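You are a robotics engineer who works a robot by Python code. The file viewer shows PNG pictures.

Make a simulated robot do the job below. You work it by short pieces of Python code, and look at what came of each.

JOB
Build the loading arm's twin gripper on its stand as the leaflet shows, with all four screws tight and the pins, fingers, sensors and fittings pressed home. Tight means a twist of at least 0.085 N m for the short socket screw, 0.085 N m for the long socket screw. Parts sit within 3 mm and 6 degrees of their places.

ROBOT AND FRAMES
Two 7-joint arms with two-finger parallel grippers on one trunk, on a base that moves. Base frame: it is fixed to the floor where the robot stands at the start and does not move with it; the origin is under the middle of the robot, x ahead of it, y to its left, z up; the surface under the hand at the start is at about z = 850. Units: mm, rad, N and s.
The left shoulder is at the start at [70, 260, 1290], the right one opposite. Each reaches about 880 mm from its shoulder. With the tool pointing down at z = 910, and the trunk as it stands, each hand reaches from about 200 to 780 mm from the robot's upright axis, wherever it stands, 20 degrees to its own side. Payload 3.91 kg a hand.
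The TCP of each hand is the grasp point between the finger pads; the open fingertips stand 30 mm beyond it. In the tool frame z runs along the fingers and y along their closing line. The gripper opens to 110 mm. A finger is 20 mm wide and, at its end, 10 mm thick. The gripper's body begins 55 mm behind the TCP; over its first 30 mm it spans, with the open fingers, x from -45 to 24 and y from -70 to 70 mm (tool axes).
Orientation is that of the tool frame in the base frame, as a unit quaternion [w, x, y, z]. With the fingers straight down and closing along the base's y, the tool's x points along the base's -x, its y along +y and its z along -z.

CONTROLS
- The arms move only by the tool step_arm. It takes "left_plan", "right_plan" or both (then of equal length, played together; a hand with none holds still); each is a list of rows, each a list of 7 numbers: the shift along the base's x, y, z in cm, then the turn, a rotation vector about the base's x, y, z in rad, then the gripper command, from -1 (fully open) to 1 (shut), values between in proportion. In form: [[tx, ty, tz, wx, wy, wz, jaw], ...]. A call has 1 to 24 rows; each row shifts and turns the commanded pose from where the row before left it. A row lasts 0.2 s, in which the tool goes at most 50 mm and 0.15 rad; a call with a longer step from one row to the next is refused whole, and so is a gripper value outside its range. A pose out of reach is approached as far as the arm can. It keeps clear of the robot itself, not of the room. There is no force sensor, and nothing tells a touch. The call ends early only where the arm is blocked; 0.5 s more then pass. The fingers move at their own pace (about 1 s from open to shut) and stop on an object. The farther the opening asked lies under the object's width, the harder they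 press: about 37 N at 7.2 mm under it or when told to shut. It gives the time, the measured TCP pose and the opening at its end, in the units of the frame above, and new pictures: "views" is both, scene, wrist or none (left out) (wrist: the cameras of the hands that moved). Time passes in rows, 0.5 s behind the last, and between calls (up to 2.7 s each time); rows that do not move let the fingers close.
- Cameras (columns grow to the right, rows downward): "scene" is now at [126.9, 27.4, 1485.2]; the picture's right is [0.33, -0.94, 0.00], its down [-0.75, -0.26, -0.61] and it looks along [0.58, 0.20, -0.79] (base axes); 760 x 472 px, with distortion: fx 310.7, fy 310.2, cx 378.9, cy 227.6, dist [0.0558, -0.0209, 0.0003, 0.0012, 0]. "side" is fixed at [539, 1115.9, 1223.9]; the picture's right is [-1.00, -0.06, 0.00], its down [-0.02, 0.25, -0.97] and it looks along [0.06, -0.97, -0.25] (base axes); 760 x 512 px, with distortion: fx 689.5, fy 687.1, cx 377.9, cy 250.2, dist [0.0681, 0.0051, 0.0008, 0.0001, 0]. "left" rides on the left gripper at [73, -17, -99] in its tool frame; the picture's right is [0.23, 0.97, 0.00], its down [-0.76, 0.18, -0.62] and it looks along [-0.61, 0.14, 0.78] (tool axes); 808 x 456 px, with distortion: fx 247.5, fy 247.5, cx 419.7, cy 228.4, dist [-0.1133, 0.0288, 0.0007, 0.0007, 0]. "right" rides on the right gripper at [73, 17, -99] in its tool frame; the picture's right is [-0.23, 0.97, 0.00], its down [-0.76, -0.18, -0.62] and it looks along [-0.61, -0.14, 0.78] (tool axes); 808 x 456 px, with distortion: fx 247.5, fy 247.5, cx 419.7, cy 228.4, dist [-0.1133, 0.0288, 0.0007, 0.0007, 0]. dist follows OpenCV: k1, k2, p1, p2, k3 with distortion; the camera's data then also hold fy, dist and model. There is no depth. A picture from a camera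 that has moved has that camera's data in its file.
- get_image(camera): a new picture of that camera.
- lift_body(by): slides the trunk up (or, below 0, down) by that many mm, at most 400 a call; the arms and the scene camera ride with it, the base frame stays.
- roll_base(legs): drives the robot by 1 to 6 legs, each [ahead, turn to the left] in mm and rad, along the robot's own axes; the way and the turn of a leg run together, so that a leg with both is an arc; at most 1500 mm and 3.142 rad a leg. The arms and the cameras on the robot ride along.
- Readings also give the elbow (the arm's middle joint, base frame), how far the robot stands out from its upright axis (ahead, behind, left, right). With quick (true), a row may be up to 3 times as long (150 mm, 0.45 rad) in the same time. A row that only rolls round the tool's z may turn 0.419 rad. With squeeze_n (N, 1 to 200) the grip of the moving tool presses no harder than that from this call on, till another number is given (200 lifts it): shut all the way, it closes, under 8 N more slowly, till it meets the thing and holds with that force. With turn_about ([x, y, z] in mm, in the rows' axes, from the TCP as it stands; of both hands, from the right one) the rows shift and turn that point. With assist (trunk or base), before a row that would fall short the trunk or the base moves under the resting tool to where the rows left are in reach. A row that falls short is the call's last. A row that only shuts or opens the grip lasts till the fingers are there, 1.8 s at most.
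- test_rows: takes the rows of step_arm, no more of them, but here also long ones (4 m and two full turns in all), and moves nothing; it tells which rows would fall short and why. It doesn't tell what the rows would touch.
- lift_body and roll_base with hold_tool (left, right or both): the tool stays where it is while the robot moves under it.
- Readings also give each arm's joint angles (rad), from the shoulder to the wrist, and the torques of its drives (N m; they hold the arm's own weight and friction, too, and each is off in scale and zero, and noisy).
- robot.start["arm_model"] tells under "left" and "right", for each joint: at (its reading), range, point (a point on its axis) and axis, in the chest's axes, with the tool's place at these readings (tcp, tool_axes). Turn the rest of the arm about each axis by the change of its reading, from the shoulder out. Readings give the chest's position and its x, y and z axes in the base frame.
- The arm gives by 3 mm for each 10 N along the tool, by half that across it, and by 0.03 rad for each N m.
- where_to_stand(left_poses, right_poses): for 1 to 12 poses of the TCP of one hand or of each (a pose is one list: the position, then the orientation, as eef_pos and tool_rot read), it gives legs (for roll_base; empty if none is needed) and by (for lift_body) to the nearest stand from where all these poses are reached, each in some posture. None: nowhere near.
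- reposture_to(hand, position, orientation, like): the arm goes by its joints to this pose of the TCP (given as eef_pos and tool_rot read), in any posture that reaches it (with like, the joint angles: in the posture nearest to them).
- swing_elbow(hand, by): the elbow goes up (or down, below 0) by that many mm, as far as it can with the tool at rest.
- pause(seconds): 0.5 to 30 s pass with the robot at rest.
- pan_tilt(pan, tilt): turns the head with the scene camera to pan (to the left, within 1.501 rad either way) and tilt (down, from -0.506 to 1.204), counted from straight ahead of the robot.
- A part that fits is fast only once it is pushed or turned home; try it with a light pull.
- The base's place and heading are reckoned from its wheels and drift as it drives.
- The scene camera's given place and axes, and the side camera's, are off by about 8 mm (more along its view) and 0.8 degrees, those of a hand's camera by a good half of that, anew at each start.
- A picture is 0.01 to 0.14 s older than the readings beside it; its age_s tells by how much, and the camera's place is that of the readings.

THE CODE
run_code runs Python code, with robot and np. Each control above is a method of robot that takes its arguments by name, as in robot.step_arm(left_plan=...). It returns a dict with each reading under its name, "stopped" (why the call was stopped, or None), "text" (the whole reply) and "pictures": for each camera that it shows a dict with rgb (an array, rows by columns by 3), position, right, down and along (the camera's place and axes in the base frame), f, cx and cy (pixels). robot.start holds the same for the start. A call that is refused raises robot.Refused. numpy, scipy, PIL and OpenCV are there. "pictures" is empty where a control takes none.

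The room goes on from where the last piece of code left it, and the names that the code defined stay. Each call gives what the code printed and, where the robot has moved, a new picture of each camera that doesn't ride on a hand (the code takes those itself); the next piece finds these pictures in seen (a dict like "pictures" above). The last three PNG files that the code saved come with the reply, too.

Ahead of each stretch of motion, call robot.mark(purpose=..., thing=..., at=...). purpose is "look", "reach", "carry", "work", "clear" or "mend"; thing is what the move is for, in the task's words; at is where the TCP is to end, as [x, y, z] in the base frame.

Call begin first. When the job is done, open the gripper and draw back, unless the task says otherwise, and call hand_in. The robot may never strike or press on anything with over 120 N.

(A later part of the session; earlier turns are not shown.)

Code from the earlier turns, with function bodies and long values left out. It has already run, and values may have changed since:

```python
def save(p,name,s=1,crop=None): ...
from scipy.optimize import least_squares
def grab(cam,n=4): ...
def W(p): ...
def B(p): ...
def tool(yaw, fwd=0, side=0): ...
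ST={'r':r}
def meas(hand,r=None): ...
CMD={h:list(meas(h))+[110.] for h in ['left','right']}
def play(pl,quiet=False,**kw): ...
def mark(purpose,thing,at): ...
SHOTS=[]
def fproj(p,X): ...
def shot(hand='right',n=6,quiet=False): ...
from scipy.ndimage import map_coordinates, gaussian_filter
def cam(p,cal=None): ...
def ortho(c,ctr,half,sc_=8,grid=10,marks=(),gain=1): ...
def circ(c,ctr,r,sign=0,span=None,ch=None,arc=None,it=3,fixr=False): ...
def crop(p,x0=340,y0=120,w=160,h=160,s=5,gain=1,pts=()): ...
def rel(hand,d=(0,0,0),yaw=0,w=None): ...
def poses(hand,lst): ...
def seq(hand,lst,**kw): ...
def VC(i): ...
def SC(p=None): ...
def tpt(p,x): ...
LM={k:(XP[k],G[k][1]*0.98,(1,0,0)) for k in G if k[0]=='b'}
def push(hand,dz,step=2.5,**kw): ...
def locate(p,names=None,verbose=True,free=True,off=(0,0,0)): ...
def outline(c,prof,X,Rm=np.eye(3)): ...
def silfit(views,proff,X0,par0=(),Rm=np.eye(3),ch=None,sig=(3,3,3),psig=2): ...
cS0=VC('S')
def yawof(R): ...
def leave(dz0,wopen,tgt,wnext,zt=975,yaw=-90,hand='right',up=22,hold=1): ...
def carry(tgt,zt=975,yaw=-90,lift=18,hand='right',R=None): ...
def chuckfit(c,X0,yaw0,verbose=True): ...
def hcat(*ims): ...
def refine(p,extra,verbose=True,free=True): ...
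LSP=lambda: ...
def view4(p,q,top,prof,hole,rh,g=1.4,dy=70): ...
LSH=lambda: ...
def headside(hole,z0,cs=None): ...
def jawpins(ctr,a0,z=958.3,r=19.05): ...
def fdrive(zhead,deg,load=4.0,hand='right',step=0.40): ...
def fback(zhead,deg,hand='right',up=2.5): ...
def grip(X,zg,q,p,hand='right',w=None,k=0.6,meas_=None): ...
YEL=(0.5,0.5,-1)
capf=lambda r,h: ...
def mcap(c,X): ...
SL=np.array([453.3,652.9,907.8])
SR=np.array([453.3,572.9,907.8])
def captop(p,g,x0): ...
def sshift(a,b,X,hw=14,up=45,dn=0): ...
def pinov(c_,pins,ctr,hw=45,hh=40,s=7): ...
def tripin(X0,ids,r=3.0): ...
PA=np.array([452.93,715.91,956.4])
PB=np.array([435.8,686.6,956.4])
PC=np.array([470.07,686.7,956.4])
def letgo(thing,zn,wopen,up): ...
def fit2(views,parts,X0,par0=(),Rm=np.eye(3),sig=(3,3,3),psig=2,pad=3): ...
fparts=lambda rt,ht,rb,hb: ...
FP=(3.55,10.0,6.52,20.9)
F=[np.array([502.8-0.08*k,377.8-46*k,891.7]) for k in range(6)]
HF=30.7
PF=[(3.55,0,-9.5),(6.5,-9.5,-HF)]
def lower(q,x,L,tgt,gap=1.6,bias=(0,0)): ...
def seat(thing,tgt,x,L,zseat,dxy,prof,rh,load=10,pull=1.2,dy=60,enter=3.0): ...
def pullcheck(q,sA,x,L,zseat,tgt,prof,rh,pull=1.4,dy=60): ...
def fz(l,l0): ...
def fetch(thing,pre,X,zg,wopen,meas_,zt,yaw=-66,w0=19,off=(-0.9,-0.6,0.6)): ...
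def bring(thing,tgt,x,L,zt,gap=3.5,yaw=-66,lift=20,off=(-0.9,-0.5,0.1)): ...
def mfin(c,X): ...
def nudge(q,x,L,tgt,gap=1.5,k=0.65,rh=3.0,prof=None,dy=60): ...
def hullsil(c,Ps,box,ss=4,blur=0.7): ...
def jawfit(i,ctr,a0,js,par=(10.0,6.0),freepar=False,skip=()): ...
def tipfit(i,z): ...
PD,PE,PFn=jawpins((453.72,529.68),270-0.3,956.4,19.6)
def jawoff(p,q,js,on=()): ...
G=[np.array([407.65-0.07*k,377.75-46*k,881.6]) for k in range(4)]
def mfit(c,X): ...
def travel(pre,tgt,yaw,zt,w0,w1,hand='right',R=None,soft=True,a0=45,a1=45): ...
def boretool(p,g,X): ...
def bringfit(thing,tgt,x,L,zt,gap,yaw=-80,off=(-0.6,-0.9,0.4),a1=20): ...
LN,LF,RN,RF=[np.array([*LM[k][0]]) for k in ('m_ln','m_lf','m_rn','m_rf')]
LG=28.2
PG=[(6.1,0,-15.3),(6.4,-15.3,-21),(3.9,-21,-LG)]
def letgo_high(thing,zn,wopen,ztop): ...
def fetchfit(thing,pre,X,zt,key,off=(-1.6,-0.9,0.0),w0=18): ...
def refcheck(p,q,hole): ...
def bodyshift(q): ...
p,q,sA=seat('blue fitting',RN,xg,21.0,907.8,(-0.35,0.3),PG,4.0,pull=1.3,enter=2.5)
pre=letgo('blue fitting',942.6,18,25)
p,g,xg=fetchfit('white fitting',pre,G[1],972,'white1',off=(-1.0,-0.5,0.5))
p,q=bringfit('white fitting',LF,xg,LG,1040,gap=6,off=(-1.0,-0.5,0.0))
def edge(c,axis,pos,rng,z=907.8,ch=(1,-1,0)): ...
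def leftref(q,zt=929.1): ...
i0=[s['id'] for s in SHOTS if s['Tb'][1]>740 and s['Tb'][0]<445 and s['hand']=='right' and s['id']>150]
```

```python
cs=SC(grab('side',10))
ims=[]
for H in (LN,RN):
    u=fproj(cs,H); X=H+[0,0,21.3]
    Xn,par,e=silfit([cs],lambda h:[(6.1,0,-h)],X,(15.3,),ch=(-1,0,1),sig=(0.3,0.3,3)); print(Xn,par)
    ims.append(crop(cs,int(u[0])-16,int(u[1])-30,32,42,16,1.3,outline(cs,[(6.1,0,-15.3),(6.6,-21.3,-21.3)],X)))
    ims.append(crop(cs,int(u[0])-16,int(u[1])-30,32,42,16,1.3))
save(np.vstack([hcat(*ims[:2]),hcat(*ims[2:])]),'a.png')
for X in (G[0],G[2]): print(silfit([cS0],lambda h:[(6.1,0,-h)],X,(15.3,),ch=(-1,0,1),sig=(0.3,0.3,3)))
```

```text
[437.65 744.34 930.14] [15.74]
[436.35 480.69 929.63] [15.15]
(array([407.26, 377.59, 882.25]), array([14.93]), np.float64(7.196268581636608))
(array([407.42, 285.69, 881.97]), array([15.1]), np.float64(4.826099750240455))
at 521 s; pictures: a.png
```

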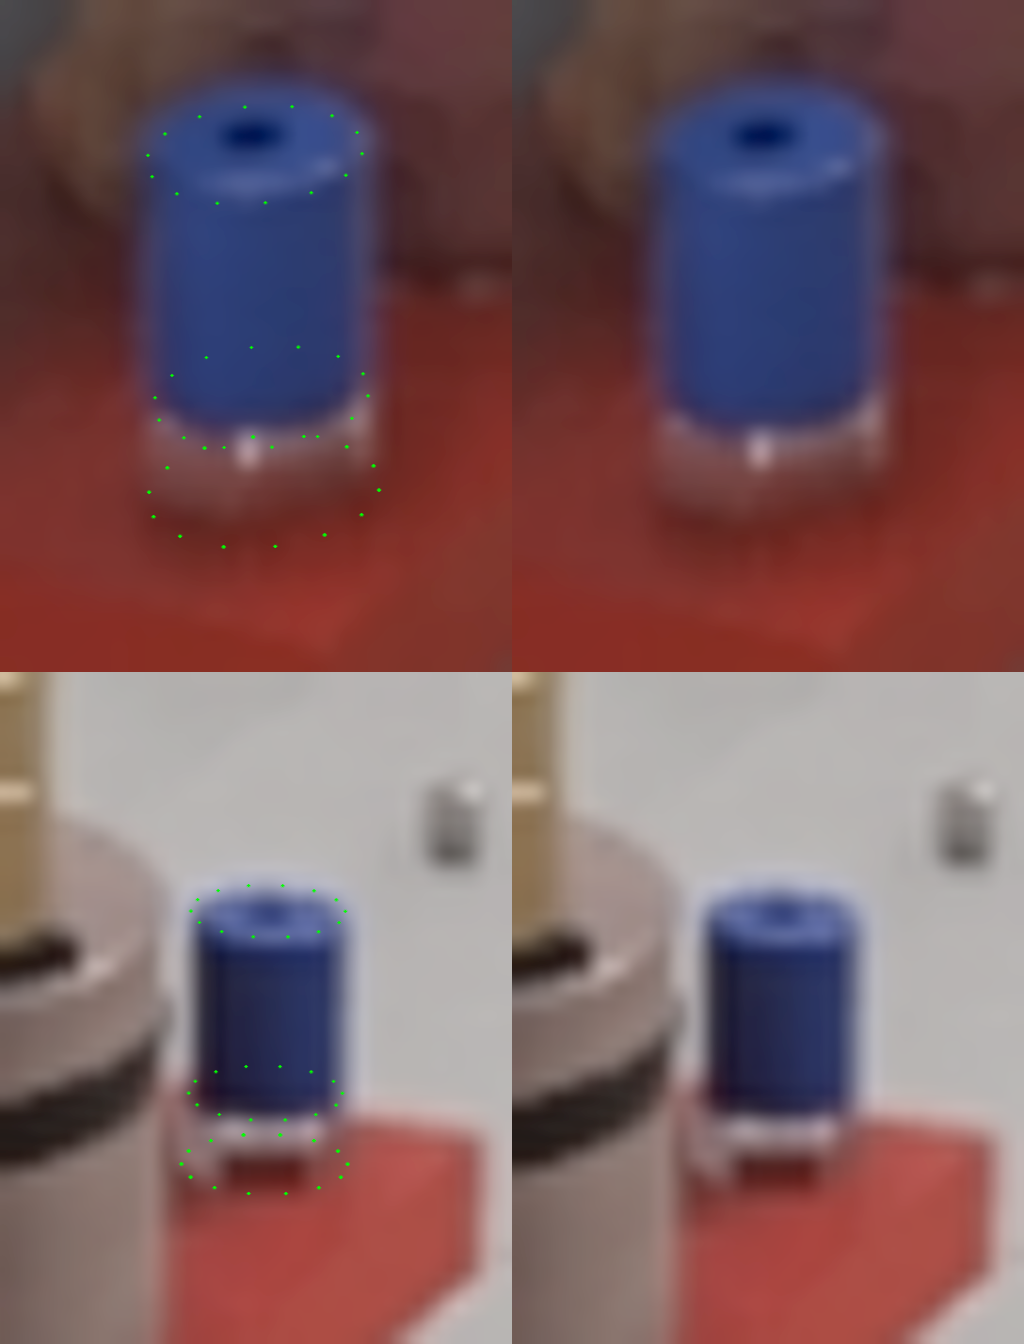

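```python
def topz(cs,X,r,z0,sign,ch=(1/3,1/3,1/3),span=3.0):
    """height of a round top from its far edge in the side picture"""
    img=cs['rgb'].astype(float)@np.array(ch,float); d=np.array([X[0],X[1],z0])-cs['position']; d[2]=0; d/=np.linalg.norm(d); lat=np.array([-d[1],d[0],0])
    zs=np.arange(z0-span,z0+span,0.05); P_=np.array([[np.r_[X[:2],z]+d*np.sqrt(r*r-s*s)+lat*s for z in zs] for s in (-r*0.3,0,r*0.3)]); uv=fproj(cs,P_)
    g=sign*np.gradient(gaussian_filter(map_coordinates(img,[uv[...,1],uv[...,0]],order=3).mean(0),6)); return round(zs[g.argmax()],2)
for nm,c_ in (('at RN press',sA),('now',cs)):
    print(nm,'blue L',silfit([c_],lambda h:[(6.1,0,-h)],LN+[0,0,21.8],(15.3,),ch=(-1,0,1),sig=(0.01,0.01,3))[0])
    print('  fingers',{k:topz(c_,X,3.0,978,1) for k,X in dict(A=PA,B=PB,C=PC,D=PD,E=PE,F=PFn).items()})
    print('  sensors',[topz(c_,X,5.2,963.4,-1,YEL) for X in (SL,SR)])
print('tray fingers (start)',[topz(cS0,X,3.0,891.7,1) for X in F[1:]])
ims=[]
for ctr,pins,S_ in (((453,690,960),(PA,PB,PC),SL),((453,540,960),(PD,PE,PFn),SR)):
    u=fproj(cs,ctr); ims.append(crop(cs,int(u[0])-30,int(u[1])-32,64,60,11,1.3,sum([outline(cs,[(3.3,0,0),(6.5,-31.1,-31.1)],np.r_[X[:2],978]) for X in pins],[])+outline(cs,[(5.5,0,-8.8)],S_+[0,0,55.5])))
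save(hcat(*ims),'a.png')
```

```text
at RN press blue L [437.27 744.89 930.81]
  fingers {'A': np.float64(979.2), 'B': np.float64(978.1), 'C': np.float64(978.7), 'D': np.float64(978.55), 'E': np.float64(978.8), 'F': np.float64(975.7)}
  sensors [np.float64(964.75), np.float64(964.0)]
now blue L [437.27 744.9  930.51]
  fingers {'A': np.float64(979.15), 'B': np.float64(980.45), 'C': np.float64(977.6), 'D': np.float64(978.6), 'E': np.float64(978.65), 'F': np.float64(978.05)}
  sensors [np.float64(964.8), np.float64(963.8)]
tray fingers (start) [np.float64(891.6), np.float64(892.2), np.float64(891.8), np.float64(892.1), np.float64(891.35)]
at 521 s; pictures: a.png
```

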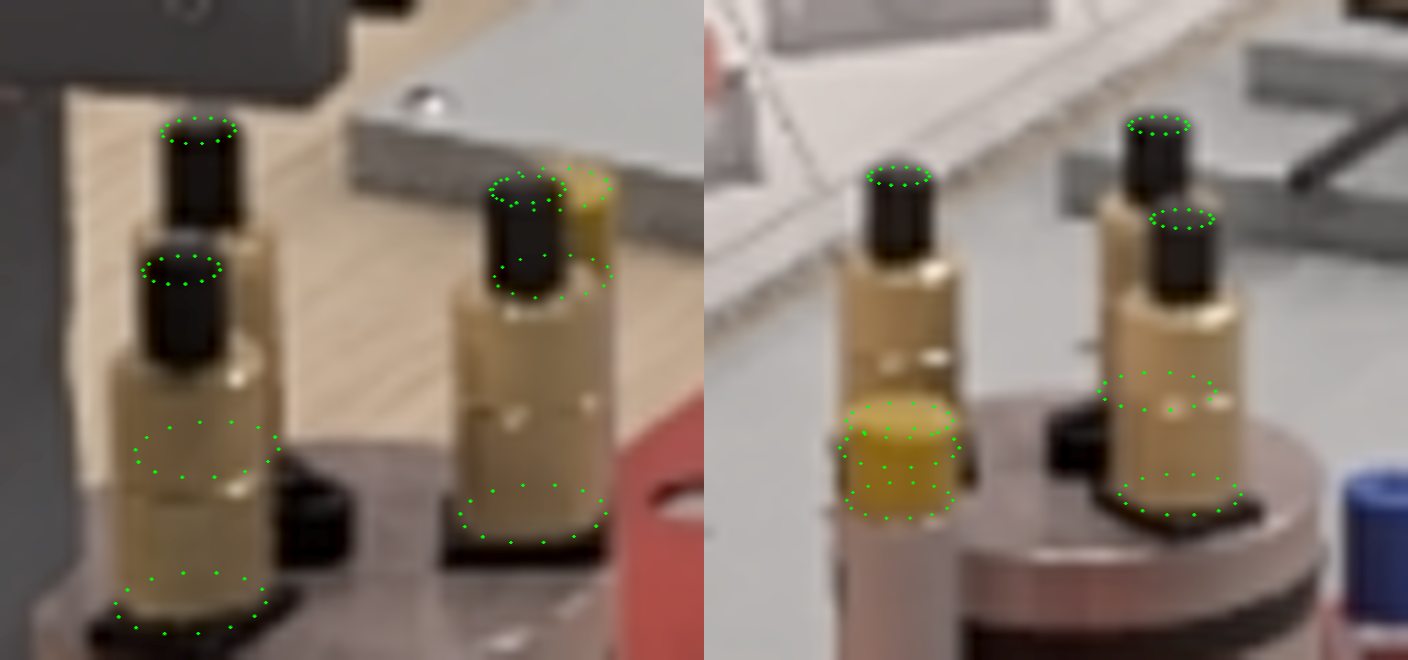

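```python
LM.pop('m_lf')
seq('right',[rel('right',(-0.3,-1.35,-2.8)),rel('right',(-0.3,-1.35,-4.4))],quiet=True)
p=shot(quiet=True); q=locate(p); print('  offset',tpt(q,xg+[0,0,LG])-LF); leftref(q,930.4)
save(view4(p,q,xg,PG,LF,4.0,dy=60),'a.png')
```

```text
no landmarks [469.78 745.94 954.11]
  offset [ 0.71 -0.56  2.12]
  bore [0.25 0.49 0.  ] blue [ 0.21  0.24 -0.  ] edges u 482.550000000001 424.8500000000006 v 759.5499999999995
at 522 s; pictures: scene, side, a.png
```

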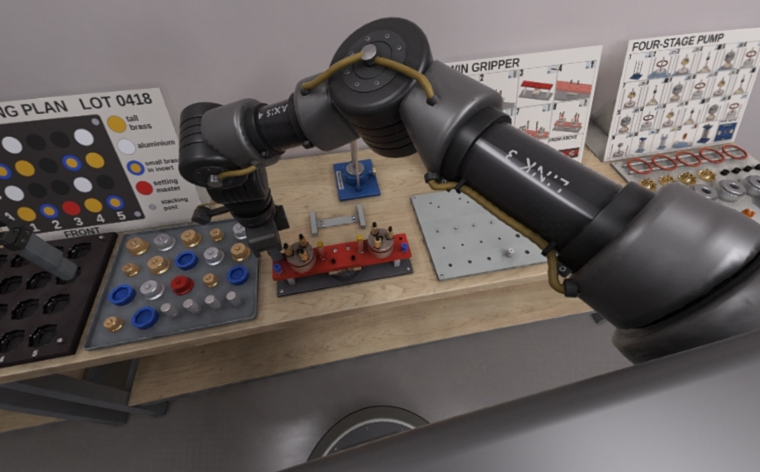

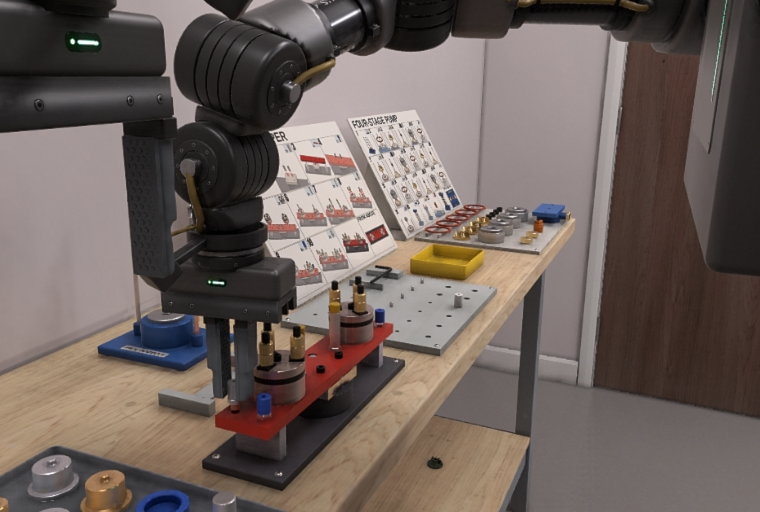

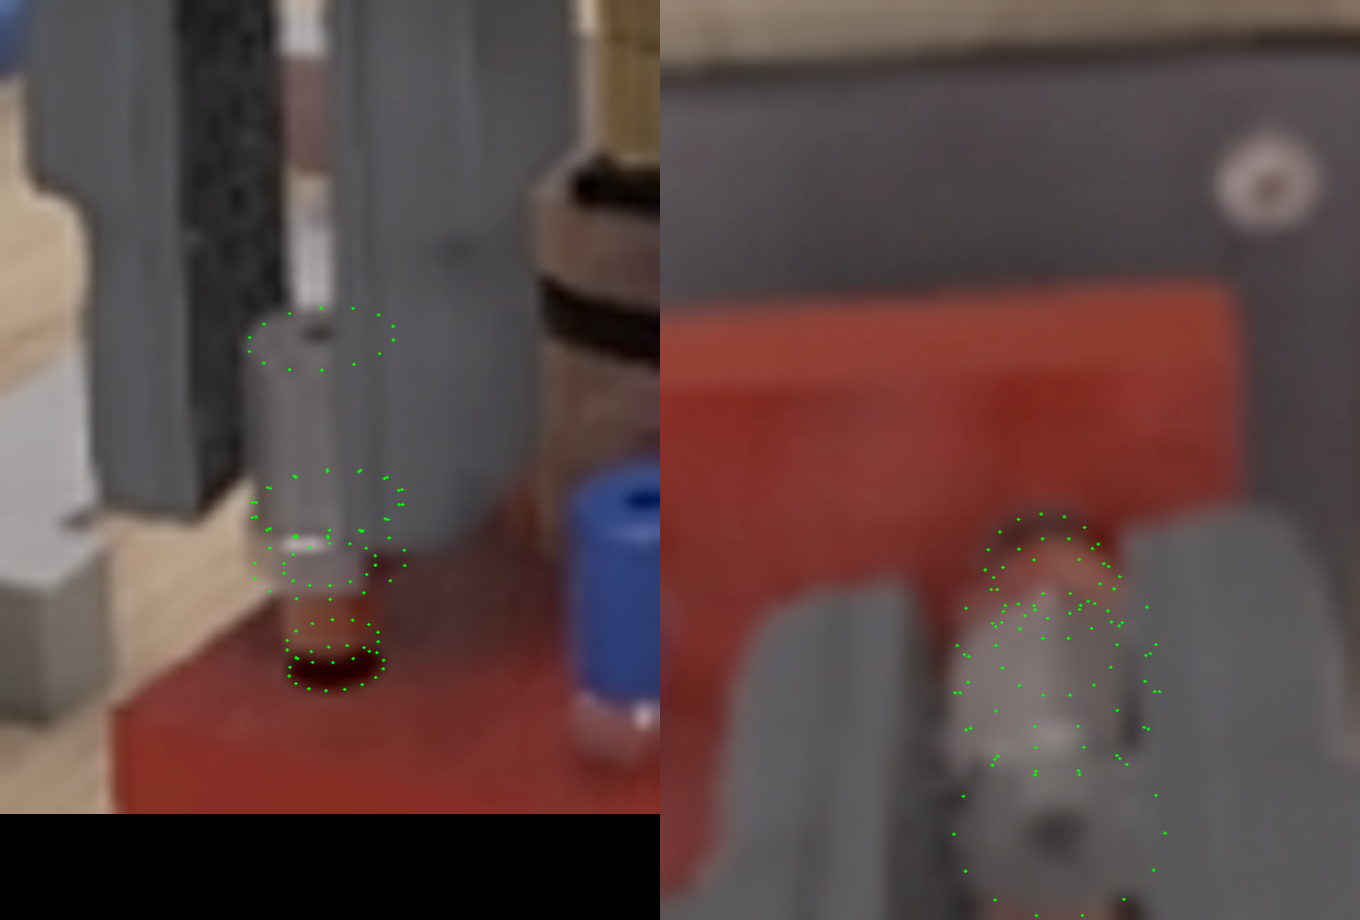

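```python
def sshift2(a,b,X,dz0,hw=48,up=33):
    u=fproj(a,X); x0,y0=int(u[0]),int(u[1]); k=(fproj(a,np.array(X)+[0,0,1])-u)[1]; m=30
    A=a['rgb'][y0-up:y0,x0-hw:x0+hw].astype(float).mean(2); Bm=b['rgb'].astype(float).mean(2)[y0-up-m:y0+m,x0-hw-m:x0+hw+m]
    yy,xx=np.mgrid[m:m+up,m:m+2*hw].astype(float)
    def f(d):
        I=map_coordinates(Bm,[yy+d[1]-50,xx+d[0]-50],order=3).ravel(); M=np.c_[I,np.ones(I.size)]; return M@np.linalg.lstsq(M,A.ravel(),rcond=None)[0]-A.ravel()
    best=min((least_squares(f,[50,50+k*dz0+s],loss='soft_l1',f_scale=3,diff_step=3e-4) for s in (0,-2,2,4,-4)),key=lambda s:s.cost)
    return np.array([(best.x[0]-50)/abs(k),(best.x[1]-50)/k])
SIDE={}
def seat2(name,thing,tgt,q,zs,dxy,load=9.5,pull=1.2,enter=2.5):
    """from a hover located as q: enter, press, short light pull, ease back to a slight push"""
    sH=SC(); Xb=q['Tb']+[0,0,60]; tq0=[ST['r']['right_joint torques'][0]]
    mark('work',thing,(*tgt[:2],zs)); T0=B(CMD['right'][0]); xy=T0[:2]+dxy
    z1=zs+enter; n=max(2,int(np.ceil((T0[2]-0.8-z1)/2.8)))
    seq('right',[((*xy,z),None,None) for z in np.linspace(T0[2]-0.8,z1,n+1)],quiet=True)
    zm=B(meas('right')[0])[2]; tq0.append(ST['r']['right_joint torques'][0]); print('entered: read z - cmd %.1f'%(zm-z1),'tq free',tq0)
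    assert zm-z1<3.0
    n=int(np.ceil((enter+load+0.4)/3.3)); seq('right',[((*xy,z),None,None) for z in list(np.linspace(z1,zs-load-0.4,n+1)[1:])+[zs-load-0.4]],quiet=True)
    print('pressed tq',ST['r']['right_joint torques'][0]); sP=SC(grab('side',3)); dz=sshift2(sH,sP,Xb,zs-q['Tb'][2]); zn=T0[2]+dz[1]; print('hand sank',dz,'neutral cmd %.2f (planned %.2f)'%(zn,zs))
    assert abs(zn-zs+1)<3.5
    seq('right',[((*xy,z),None,None) for z in np.linspace(zs-load-0.4,zn+pull,4)[1:]],quiet=True); tq1=ST['r']['right_joint torques'][0]; sU=SC(grab('side',2))
    seq('right',[((*xy,zn-1.2),None,None)],quiet=True); sN=SC()
    Xp=Xb+[0,0,dz[1]]; print('pull tq',tq1,'hand moved in pull',sshift2(sP,sU,Xp,0),'after easing',sshift2(sP,sN,Xp,0),'tq',ST['r']['right_joint torques'][0])
    SIDE[name]=(sH,sP,sU,sN); u=fproj(sP,tgt)
    save(hcat(*[crop(s_,int(u[0])-16,int(u[1])-36,32,48,11,1.3) for s_ in SIDE[name]]),'a.png'); return zn
zn=seat2('wl','white fitting',LF,q,907.8+21.2+xg[2],(-0.35,0.45))
```

```text
entered: read z - cmd 0.9 tq free [21.57, 22.13]
pressed tq 12.23
hand sank [  1.41 -11.74] neutral cmd 941.85 (planned 944.99)
pull tq 22.52 hand moved in pull [-0.54 -0.55] after easing [-0.38 -0.55] tq 19.06
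at 525 s; pictures: scene, side, a.png
```

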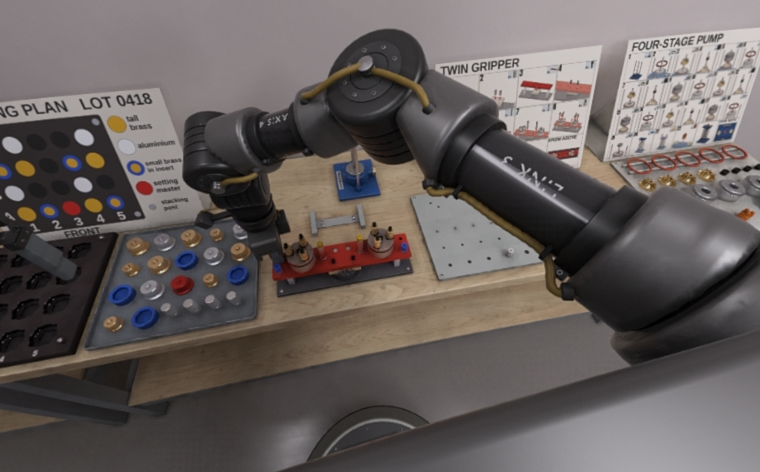

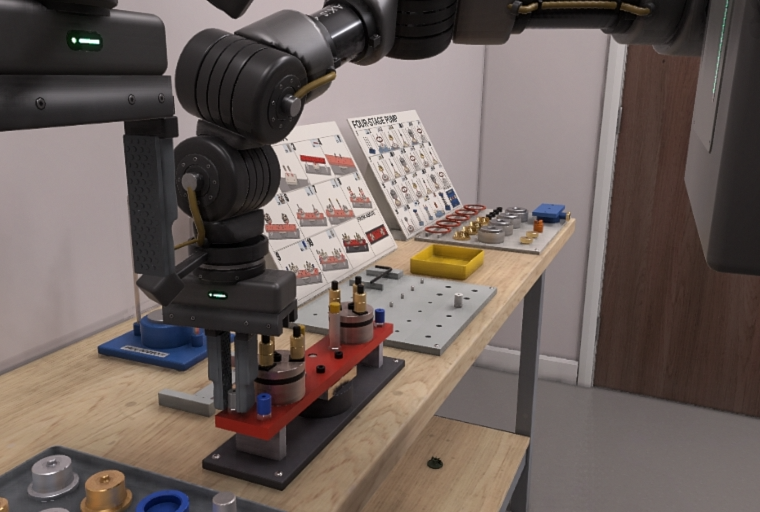

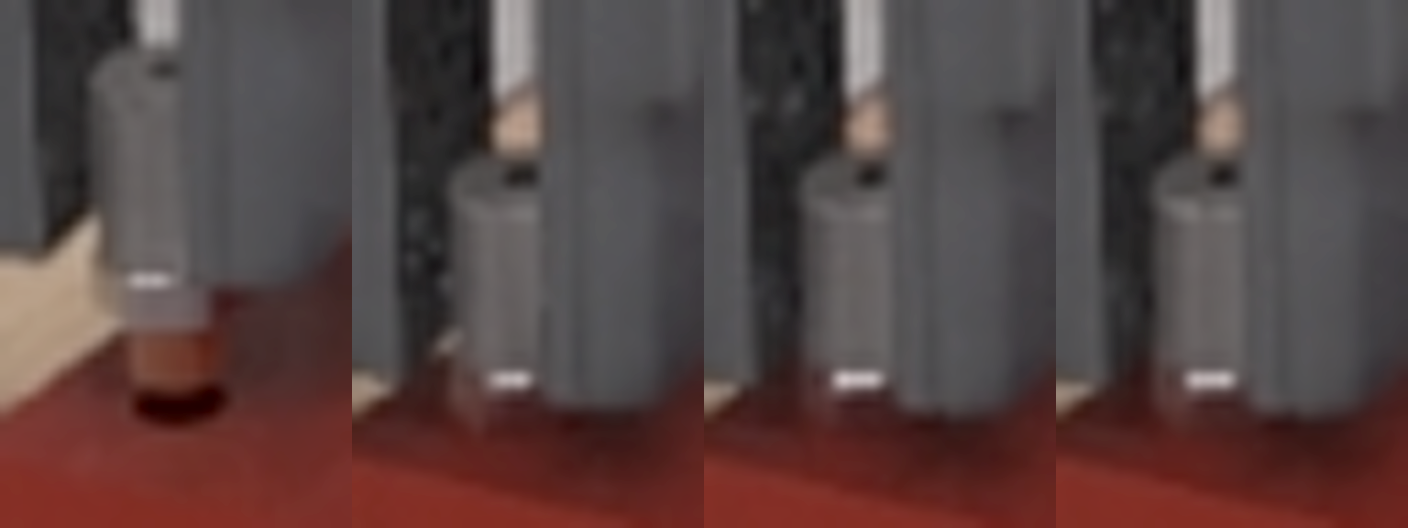

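```python
def release(thing,wopen,ztop):
    T1=B(CMD['right'][0]); mark('clear',thing,(*T1[:2],ztop)); h=ztop-T1[2]
    seq('right',[(None,None,wopen)],quiet=True)
    return poses('right',[(T1+[0,0,h*s],None,wopen) for s in ((0.1,0.3,0.62,1) if h>45 else (0.25,0.6,1))])
pre=release('white fitting',18,1013); s1=SC()
mark('mend','finger',(*PA[:2],986))
tg=np.array([PA[0]+0.7,PA[1]+0.9,986.0]); T1=B(pre[-1][0])
pl=pre+[(W(t),tool(y),21) for t,y in ((T1*0.55+np.r_[tg[:2],1025]*0.45,-76),(np.r_[tg[:2]+[1,2],1017],-71),(np.r_[tg[:2],1006],-67),(np.r_[tg[:2],995],-66),(np.r_[tg[:2],988.5],-66),(tg,-66))]
play({'right':pl})
LM['w_l']=(LF+[0,0,21.2],1.6,None,{'sign':1})
p=shot(quiet=True); q=locate(p); c=cam(q)
Xa=fit2([c],lambda:fparts(*FP),np.r_[PA[:2],979.0],(),sig=(1,1,0.003),pad=2); print(Xa, Xa[0]-q['Tb'])
cs=SC(); u=fproj(cs,LF)
save(hcat(*[crop(s_,int(u[0])-16,int(u[1])-36,60,48,8,1.3) for s_ in (SIDE['wl'][3],s1,cs)]),'b.png')
save(view4(p,q,(np.r_[PA[:2],979.0]-q['Tb'])@q['Rb'],PF,PA,3.0,dy=60),'a.png')
```

```text
right B=[453.11 717.81 986.8 ] err=[-0.52  1.    0.8 ] rot=[ 0.    0.   -2.65] w=21.2 q=[ 1.74 -0.26 -2.    1.34 -1.13  0.26 -1.88]
  true [453.23 718.05 985.38] true-cmd [-0.4   1.24 -0.62] corr [-0.26  1.13 -0.16 -0.19 -0.15  1.98] n 2 ['m_pl', 'w_l'] rms 0.39
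(array([453.11, 716.26, 979.  ]), array([], dtype=float64), np.float64(9.983110371033236)) [-0.12 -1.79 -6.38]
at 529 s; pictures: scene, side, b.png, a.png
```

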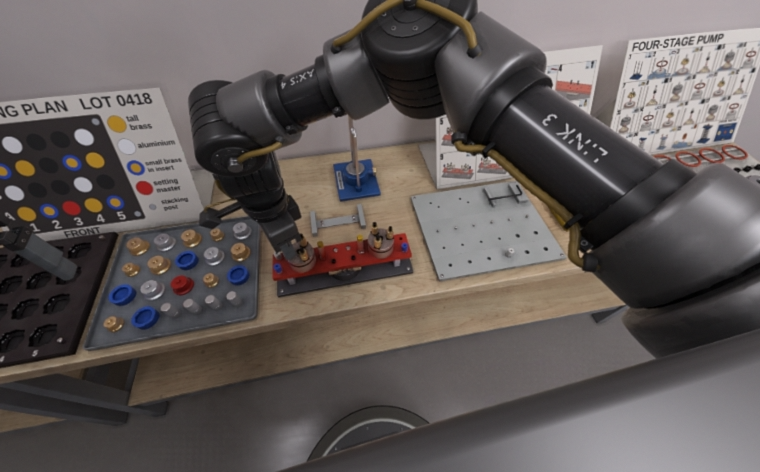

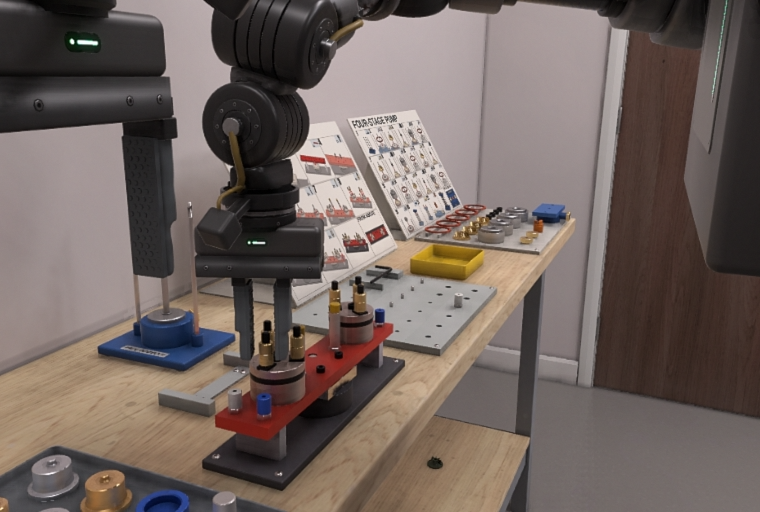

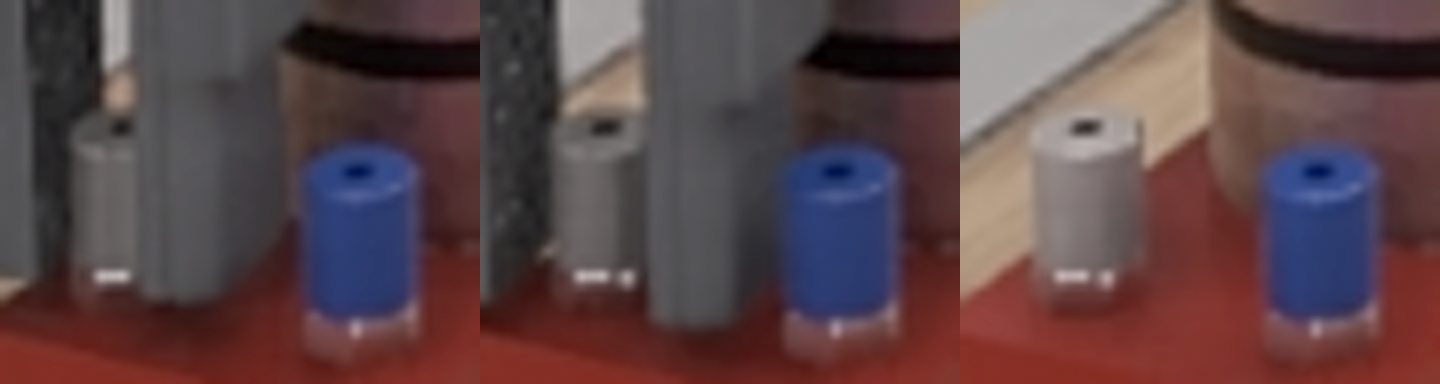

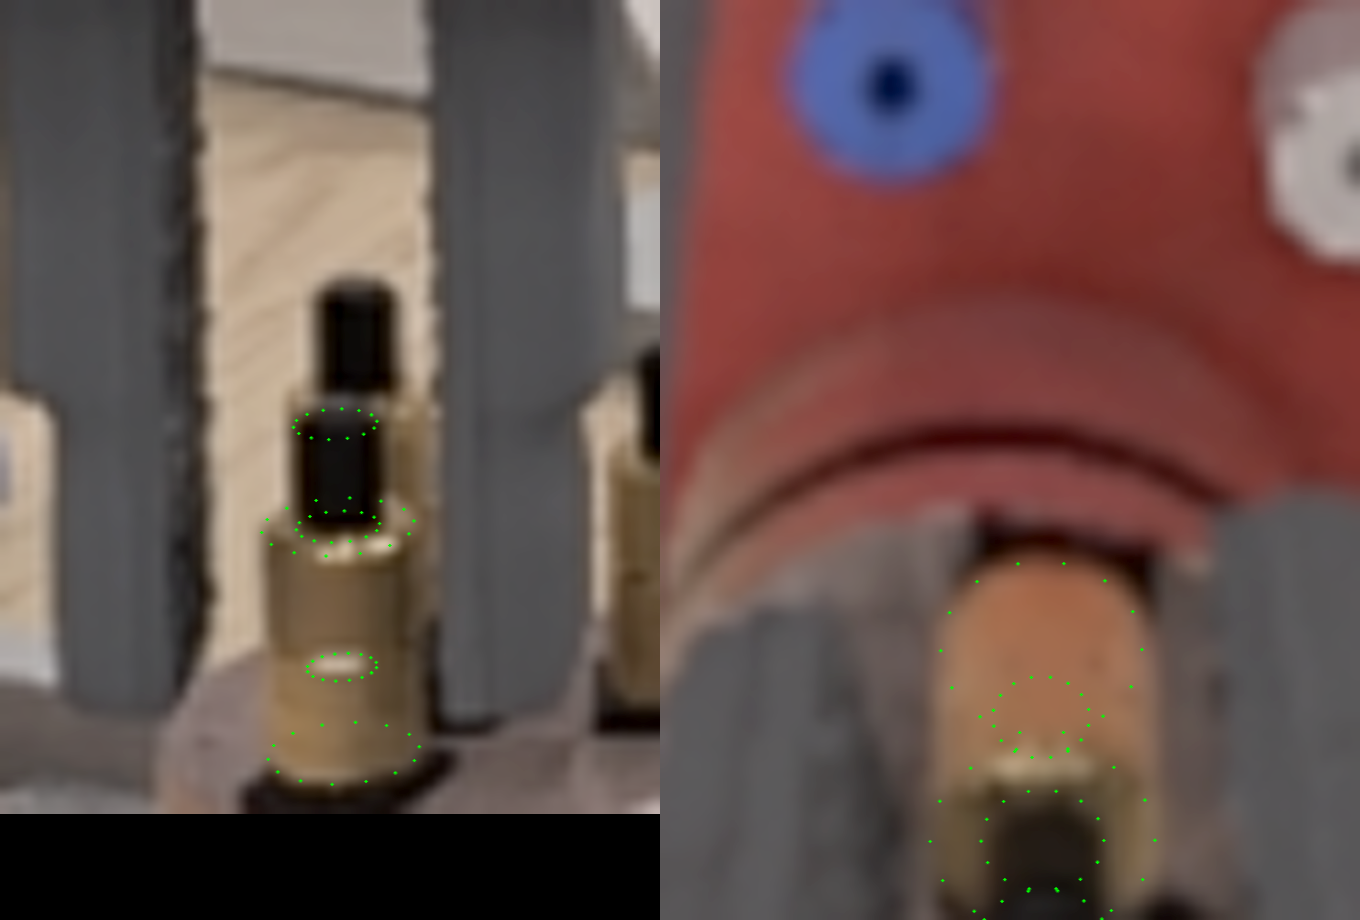

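```python
seq('right',[rel('right',(0,-1.3,0.5)),(None,None,0)],quiet=True)
p=shot(quiet=True); g=locate(p,free=False); s0=SC(); print('tq',ST['r']['right_joint torques'],'w',p['w'])
xf=(np.r_[PA[:2],979.1]-g['Tb'])@g['Rb']; print(xf, tipfit(p['id'],xf[2]))
seq('right',[rel('right',(0,0,1.5))],quiet=True); s1=SC(grab('side',3)); print('tq',ST['r']['right_joint torques'],sshift2(s0,s1,g['Tb']+[0,0,60],1))
u=fproj(s0,PA); save(hcat(*[crop(s_,int(u[0])-16,int(u[1])-30,32,48,11,1.3) for s_ in (cs,s0,s1)]),'a.png')
```

```text
true [452.75 716.29 986.71] true-cmd [-0.88  0.78  0.21] corr [-0.51  0.34 -0.3   0.04  0.09  0.06] n 1 ['w_l'] rms 0.04
tq [22.82, 2.7, 8.87, -1.33, -0.05, -0.1, -0.3] w 12.0
[-0.43 -0.01  7.61] [0.09 0.23 7.61]
tq [22.17, 2.8, 7.81, -1.05, -0.19, -0.15, -0.32] [-0.5   1.69]
at 530 s; pictures: scene, side, a.png
```

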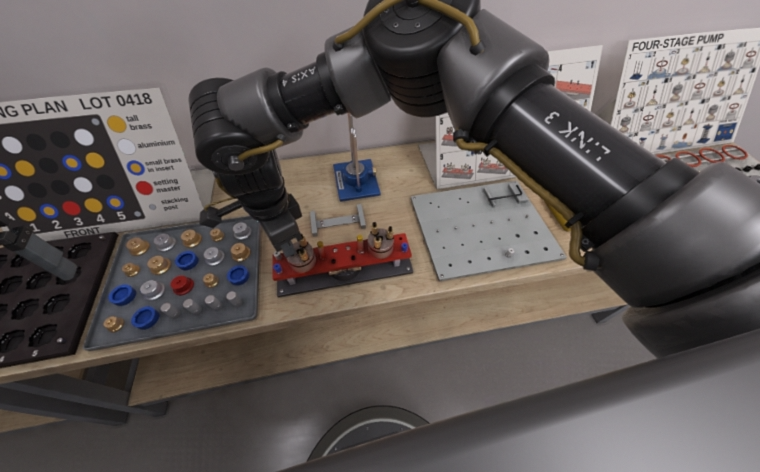

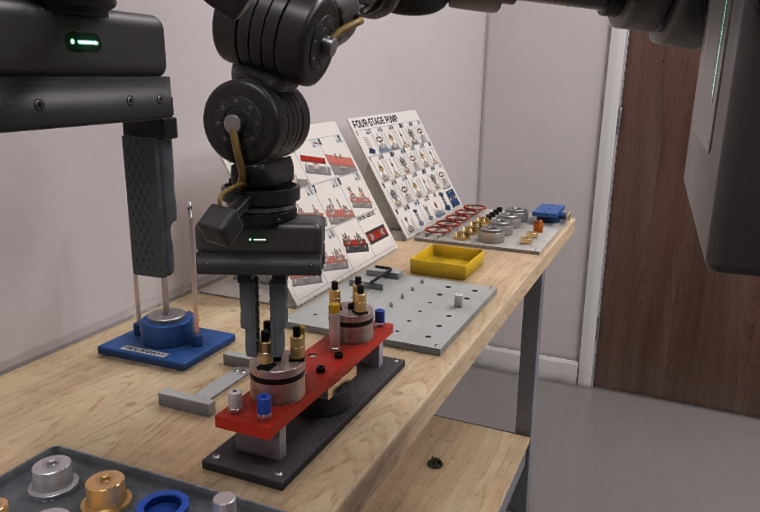

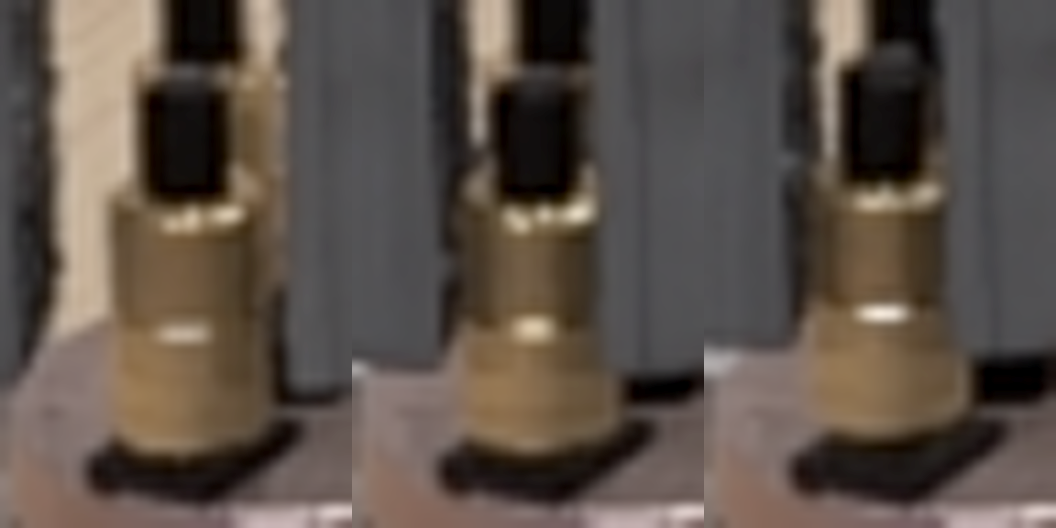

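```python
push('right',8.3,step=4.2,quiet=True)
p=shot(quiet=True); q=locate(p); xf=np.array([-0.35,-0.05,7.6]); print('offset',tpt(q,xf+[0,0,HF])-PA)
c=cam(q); print('blue bore',circ(c,LN+[0,0,22.5],1.6,sign=1,span=1.0,ch=(0,0,1))[0]-LN)
c0=cam(g); print('blue bore at grip',circ(c0,LN+[0,0,22.5],1.6,sign=1,span=1.0,ch=(0,0,1))[0]-LN,'offset at grip',tpt(g,xf+[0,0,HF])-PA)
save(view4(p,q,xf,PF,PA,3.0,dy=60),'a.png')
```

```text
true [453.58 716.4  996.36] true-cmd [-0.05  0.89  0.06] corr [-0.64 -0.23 -0.42  0.09  0.1   0.06] n 1 ['w_l'] rms 0.06
offset [0.89 0.24 1.66]
blue bore [ 0.22 -0.01 22.5 ]
blue bore at grip [ 0.09 -0.14 22.5 ] offset at grip [ 0.    0.11 -7.99]
at 531 s; pictures: scene, side, a.png
```

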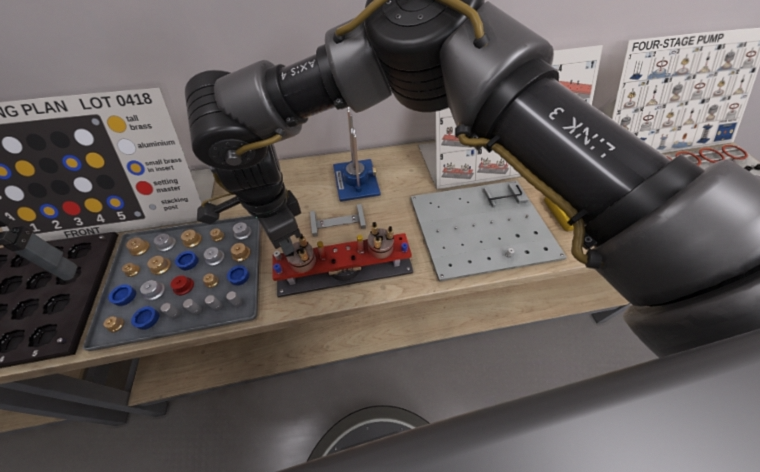

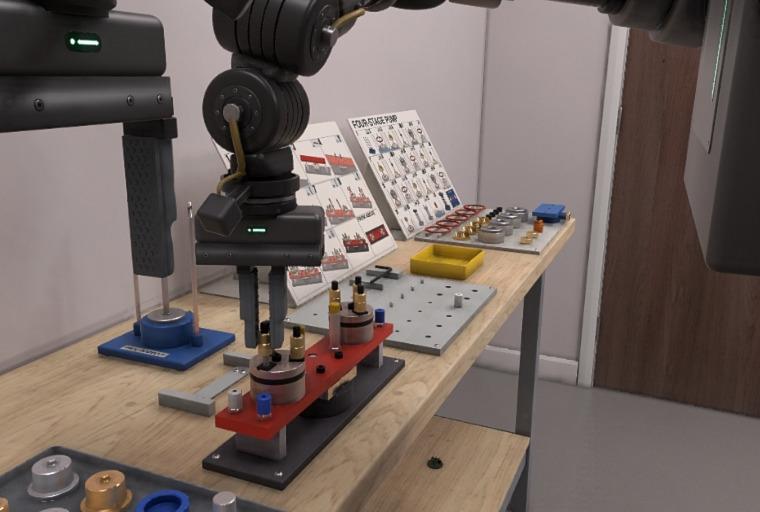

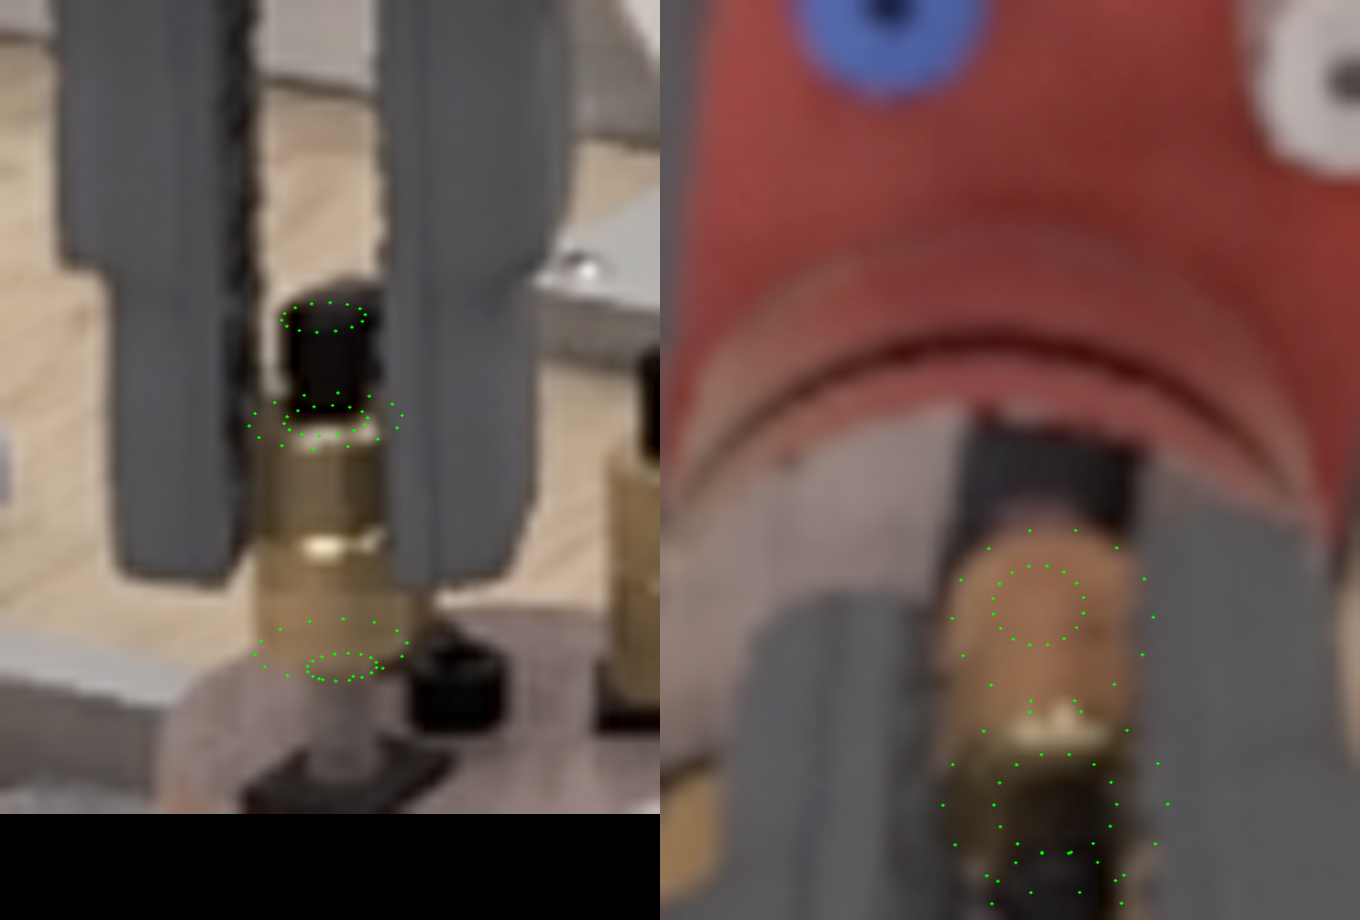

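```python
def seat2(name,thing,tgt,q,zs,dxy,load=10,pull=1.4,enter=2.8):
    """from a hover located as q: enter, press, short light pull, ease back to a slight push"""
    sH=SC(); Xb=q['Tb']+[0,0,60]; tq0=[ST['r']['right_joint torques'][0]]
    mark('work',thing,(*tgt[:2],zs)); T0=B(CMD['right'][0]); xy=T0[:2]+dxy
    z1=zs+enter; n=max(2,int(np.ceil((T0[2]-0.8-z1)/2.8)))
    seq('right',[((*xy,z),None,None) for z in np.linspace(T0[2]-0.8,z1,n+1)],quiet=True)
    zm=B(meas('right')[0])[2]; tq0.append(ST['r']['right_joint torques'][0]); print('entered: read z - cmd %.1f'%(zm-z1),'tq free',tq0)
    assert zm-z1<3.0
    n=int(np.ceil((enter+load+0.4)/3.3)); seq('right',[((*xy,z),None,None) for z in list(np.linspace(z1,zs-load-0.4,n+1)[1:])+[zs-load-0.4]],quiet=True)
    print('pressed tq',ST['r']['right_joint torques'][0]); sP=SC(grab('side',3)); dz=sshift2(sH,sP,Xb,zs-q['Tb'][2]); zn=q['Tb'][2]+dz[1]/1.04; print('hand sank',dz,'true z %.2f (planned %.2f)'%(zn,zs),'read',B(meas('right')[0])[2])
    assert abs(zn-zs+1)<3.5
    seq('right',[((*xy,z),None,None) for z in np.linspace(zs-load-0.4,zn+pull,4)[1:]],quiet=True); tq1=ST['r']['right_joint torques'][0]; sU=SC(grab('side',2))
    seq('right',[((*xy,zn-0.8),None,None)],quiet=True); sN=SC()
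    Xp=Xb+[0,0,dz[1]]; print('pull tq',tq1,'hand moved in pull',sshift2(sP,sU,Xp,0),'after easing',sshift2(sP,sN,Xp,0),'tq',ST['r']['right_joint torques'][0])
    SIDE[name]=(sH,sP,sU,sN); u=fproj(sP,tgt)
    save(hcat(*[crop(s_,int(u[0])-16,int(u[1])-36,32,52,11,1.3) for s_ in SIDE[name]]),'a.png'); return zn
zn=seat2('A','finger',PA,q,946.9+HF+xf[2],(-0.5,-0.1))
```

```text
entered: read z - cmd -0.0 tq free [21.79, 21.81]
pressed tq 12.91
hand sank [  2.12 -12.29] true z 984.54 (planned 985.20) read 984.6999999999999
pull tq 24.45 hand moved in pull [-0.44  0.04] after easing [-0.73  0.07] tq 21.56
at 534 s; pictures: scene, side, a.png
```

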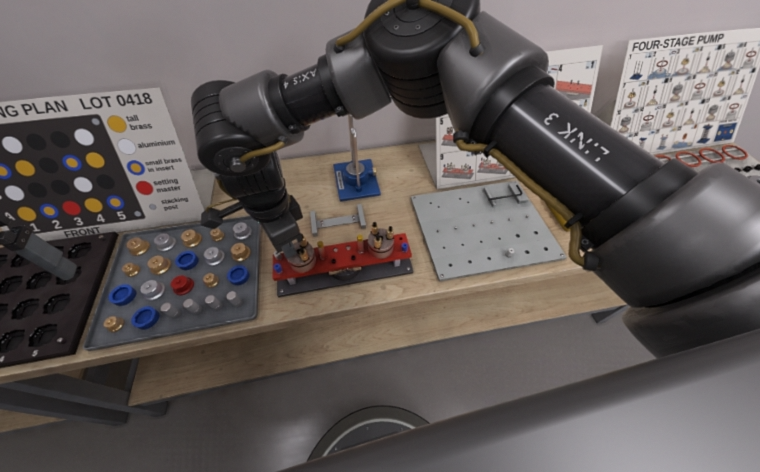

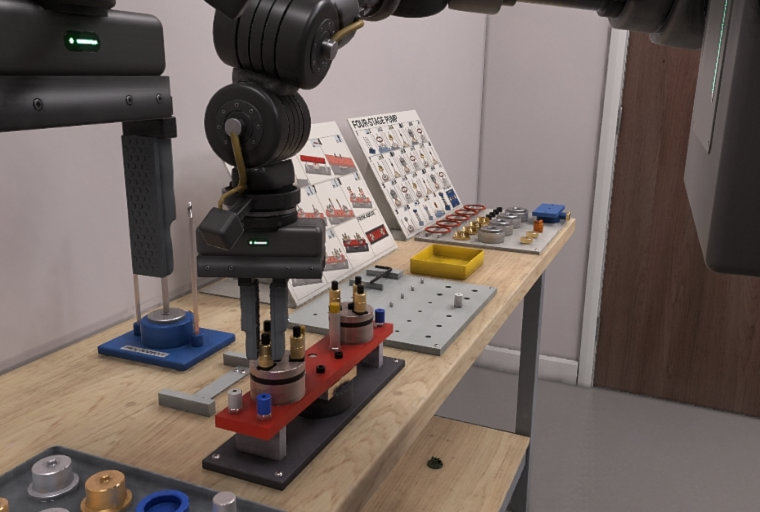

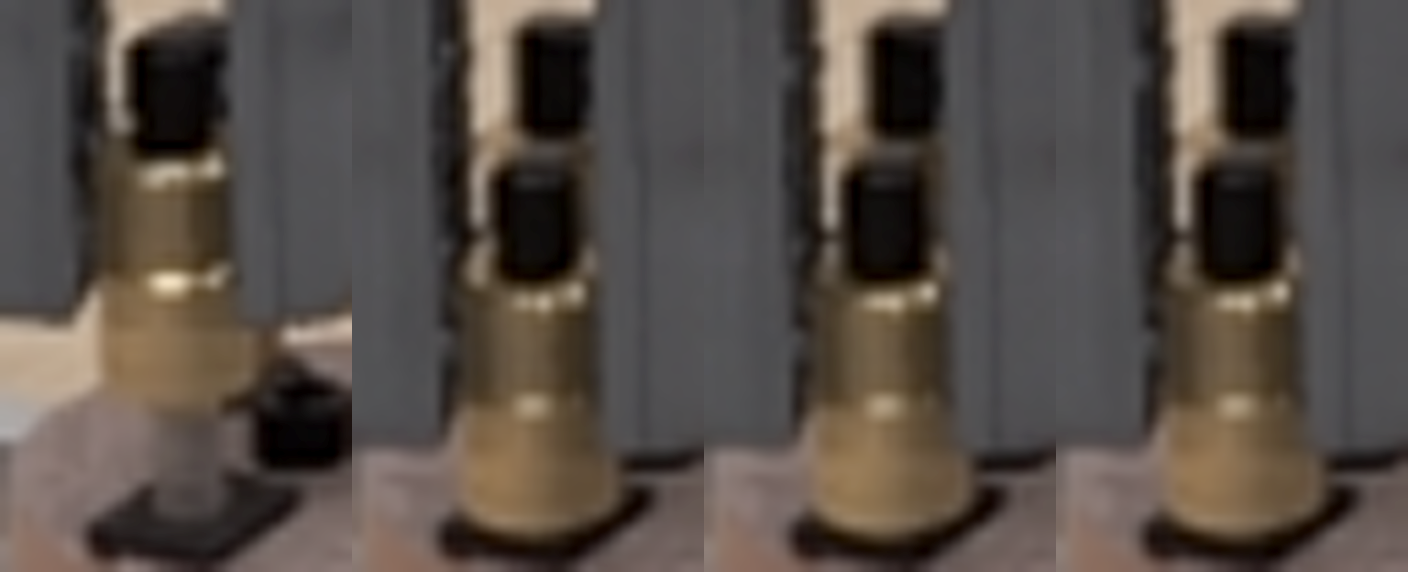

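```python
pre=release('finger',19,1013); print('w',ST['r']['right_width']); assert ST['r']['right_width']>17.5; s1=SC()
mark('mend','blue fitting',(*LN[:2],946.5))
tg=np.array([LN[0]+0.8,LN[1]+0.2,946.5]); T1=B(pre[-1][0])
pl=pre+[(W(t),tool(y),19) for t,y in ((T1*0.5+np.r_[tg[:2],1024]*0.5,-71),(np.r_[tg[:2]+[1,-1.5],1014],-77),(np.r_[tg[:2],992],-80),(np.r_[tg[:2],970],-80),(np.r_[tg[:2],955],-80),(np.r_[tg[:2],948.5],-80),(tg,-80))]
play({'right':pl})
p=shot(quiet=True); q=locate(p); c=cam(q)
Xb=mfit(c,LN+[0,0,22.5]); print(Xb-q['Tb'])
cs=SC(); u=fproj(cs,PA)
save(hcat(*[crop(s_,int(u[0])-16,int(u[1])-36,32,52,11,1.3) for s_ in (SIDE['A'][3],s1,cs)]),'b.png')
save(view4(p,q,(Xb-q['Tb'])@q['Rb'],PG[:2],LN,4.0,dy=60),'a.png')
```

```text
w 19.0
right B=[436.28 744.44 947.9 ] err=[-1.79 -0.66  1.4 ] rot=[ 0.74 -2.73  1.06] w=19.0 q=[ 1.64 -0.34 -2.01  1.24 -1.15  0.21 -1.66]
  true [437.31 745.43 947.29] true-cmd [-0.76  0.34  0.79] corr [ 0.11 -0.5  -0.99 -0.    0.04 -0.  ] n 1 ['w_l'] rms 0.04
  bore (array([437.38, 744.52, 930.3 ]), np.float64(1.7229489724059046), np.float64(0.127146355340435)) rim (array([438.26, 744.28, 930.3 ]), np.float64(6.100213233277089), np.float64(0.37206930548939704))
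[  0.07  -0.92 -16.99]
at 538 s; pictures: scene, side, b.png, a.png
```

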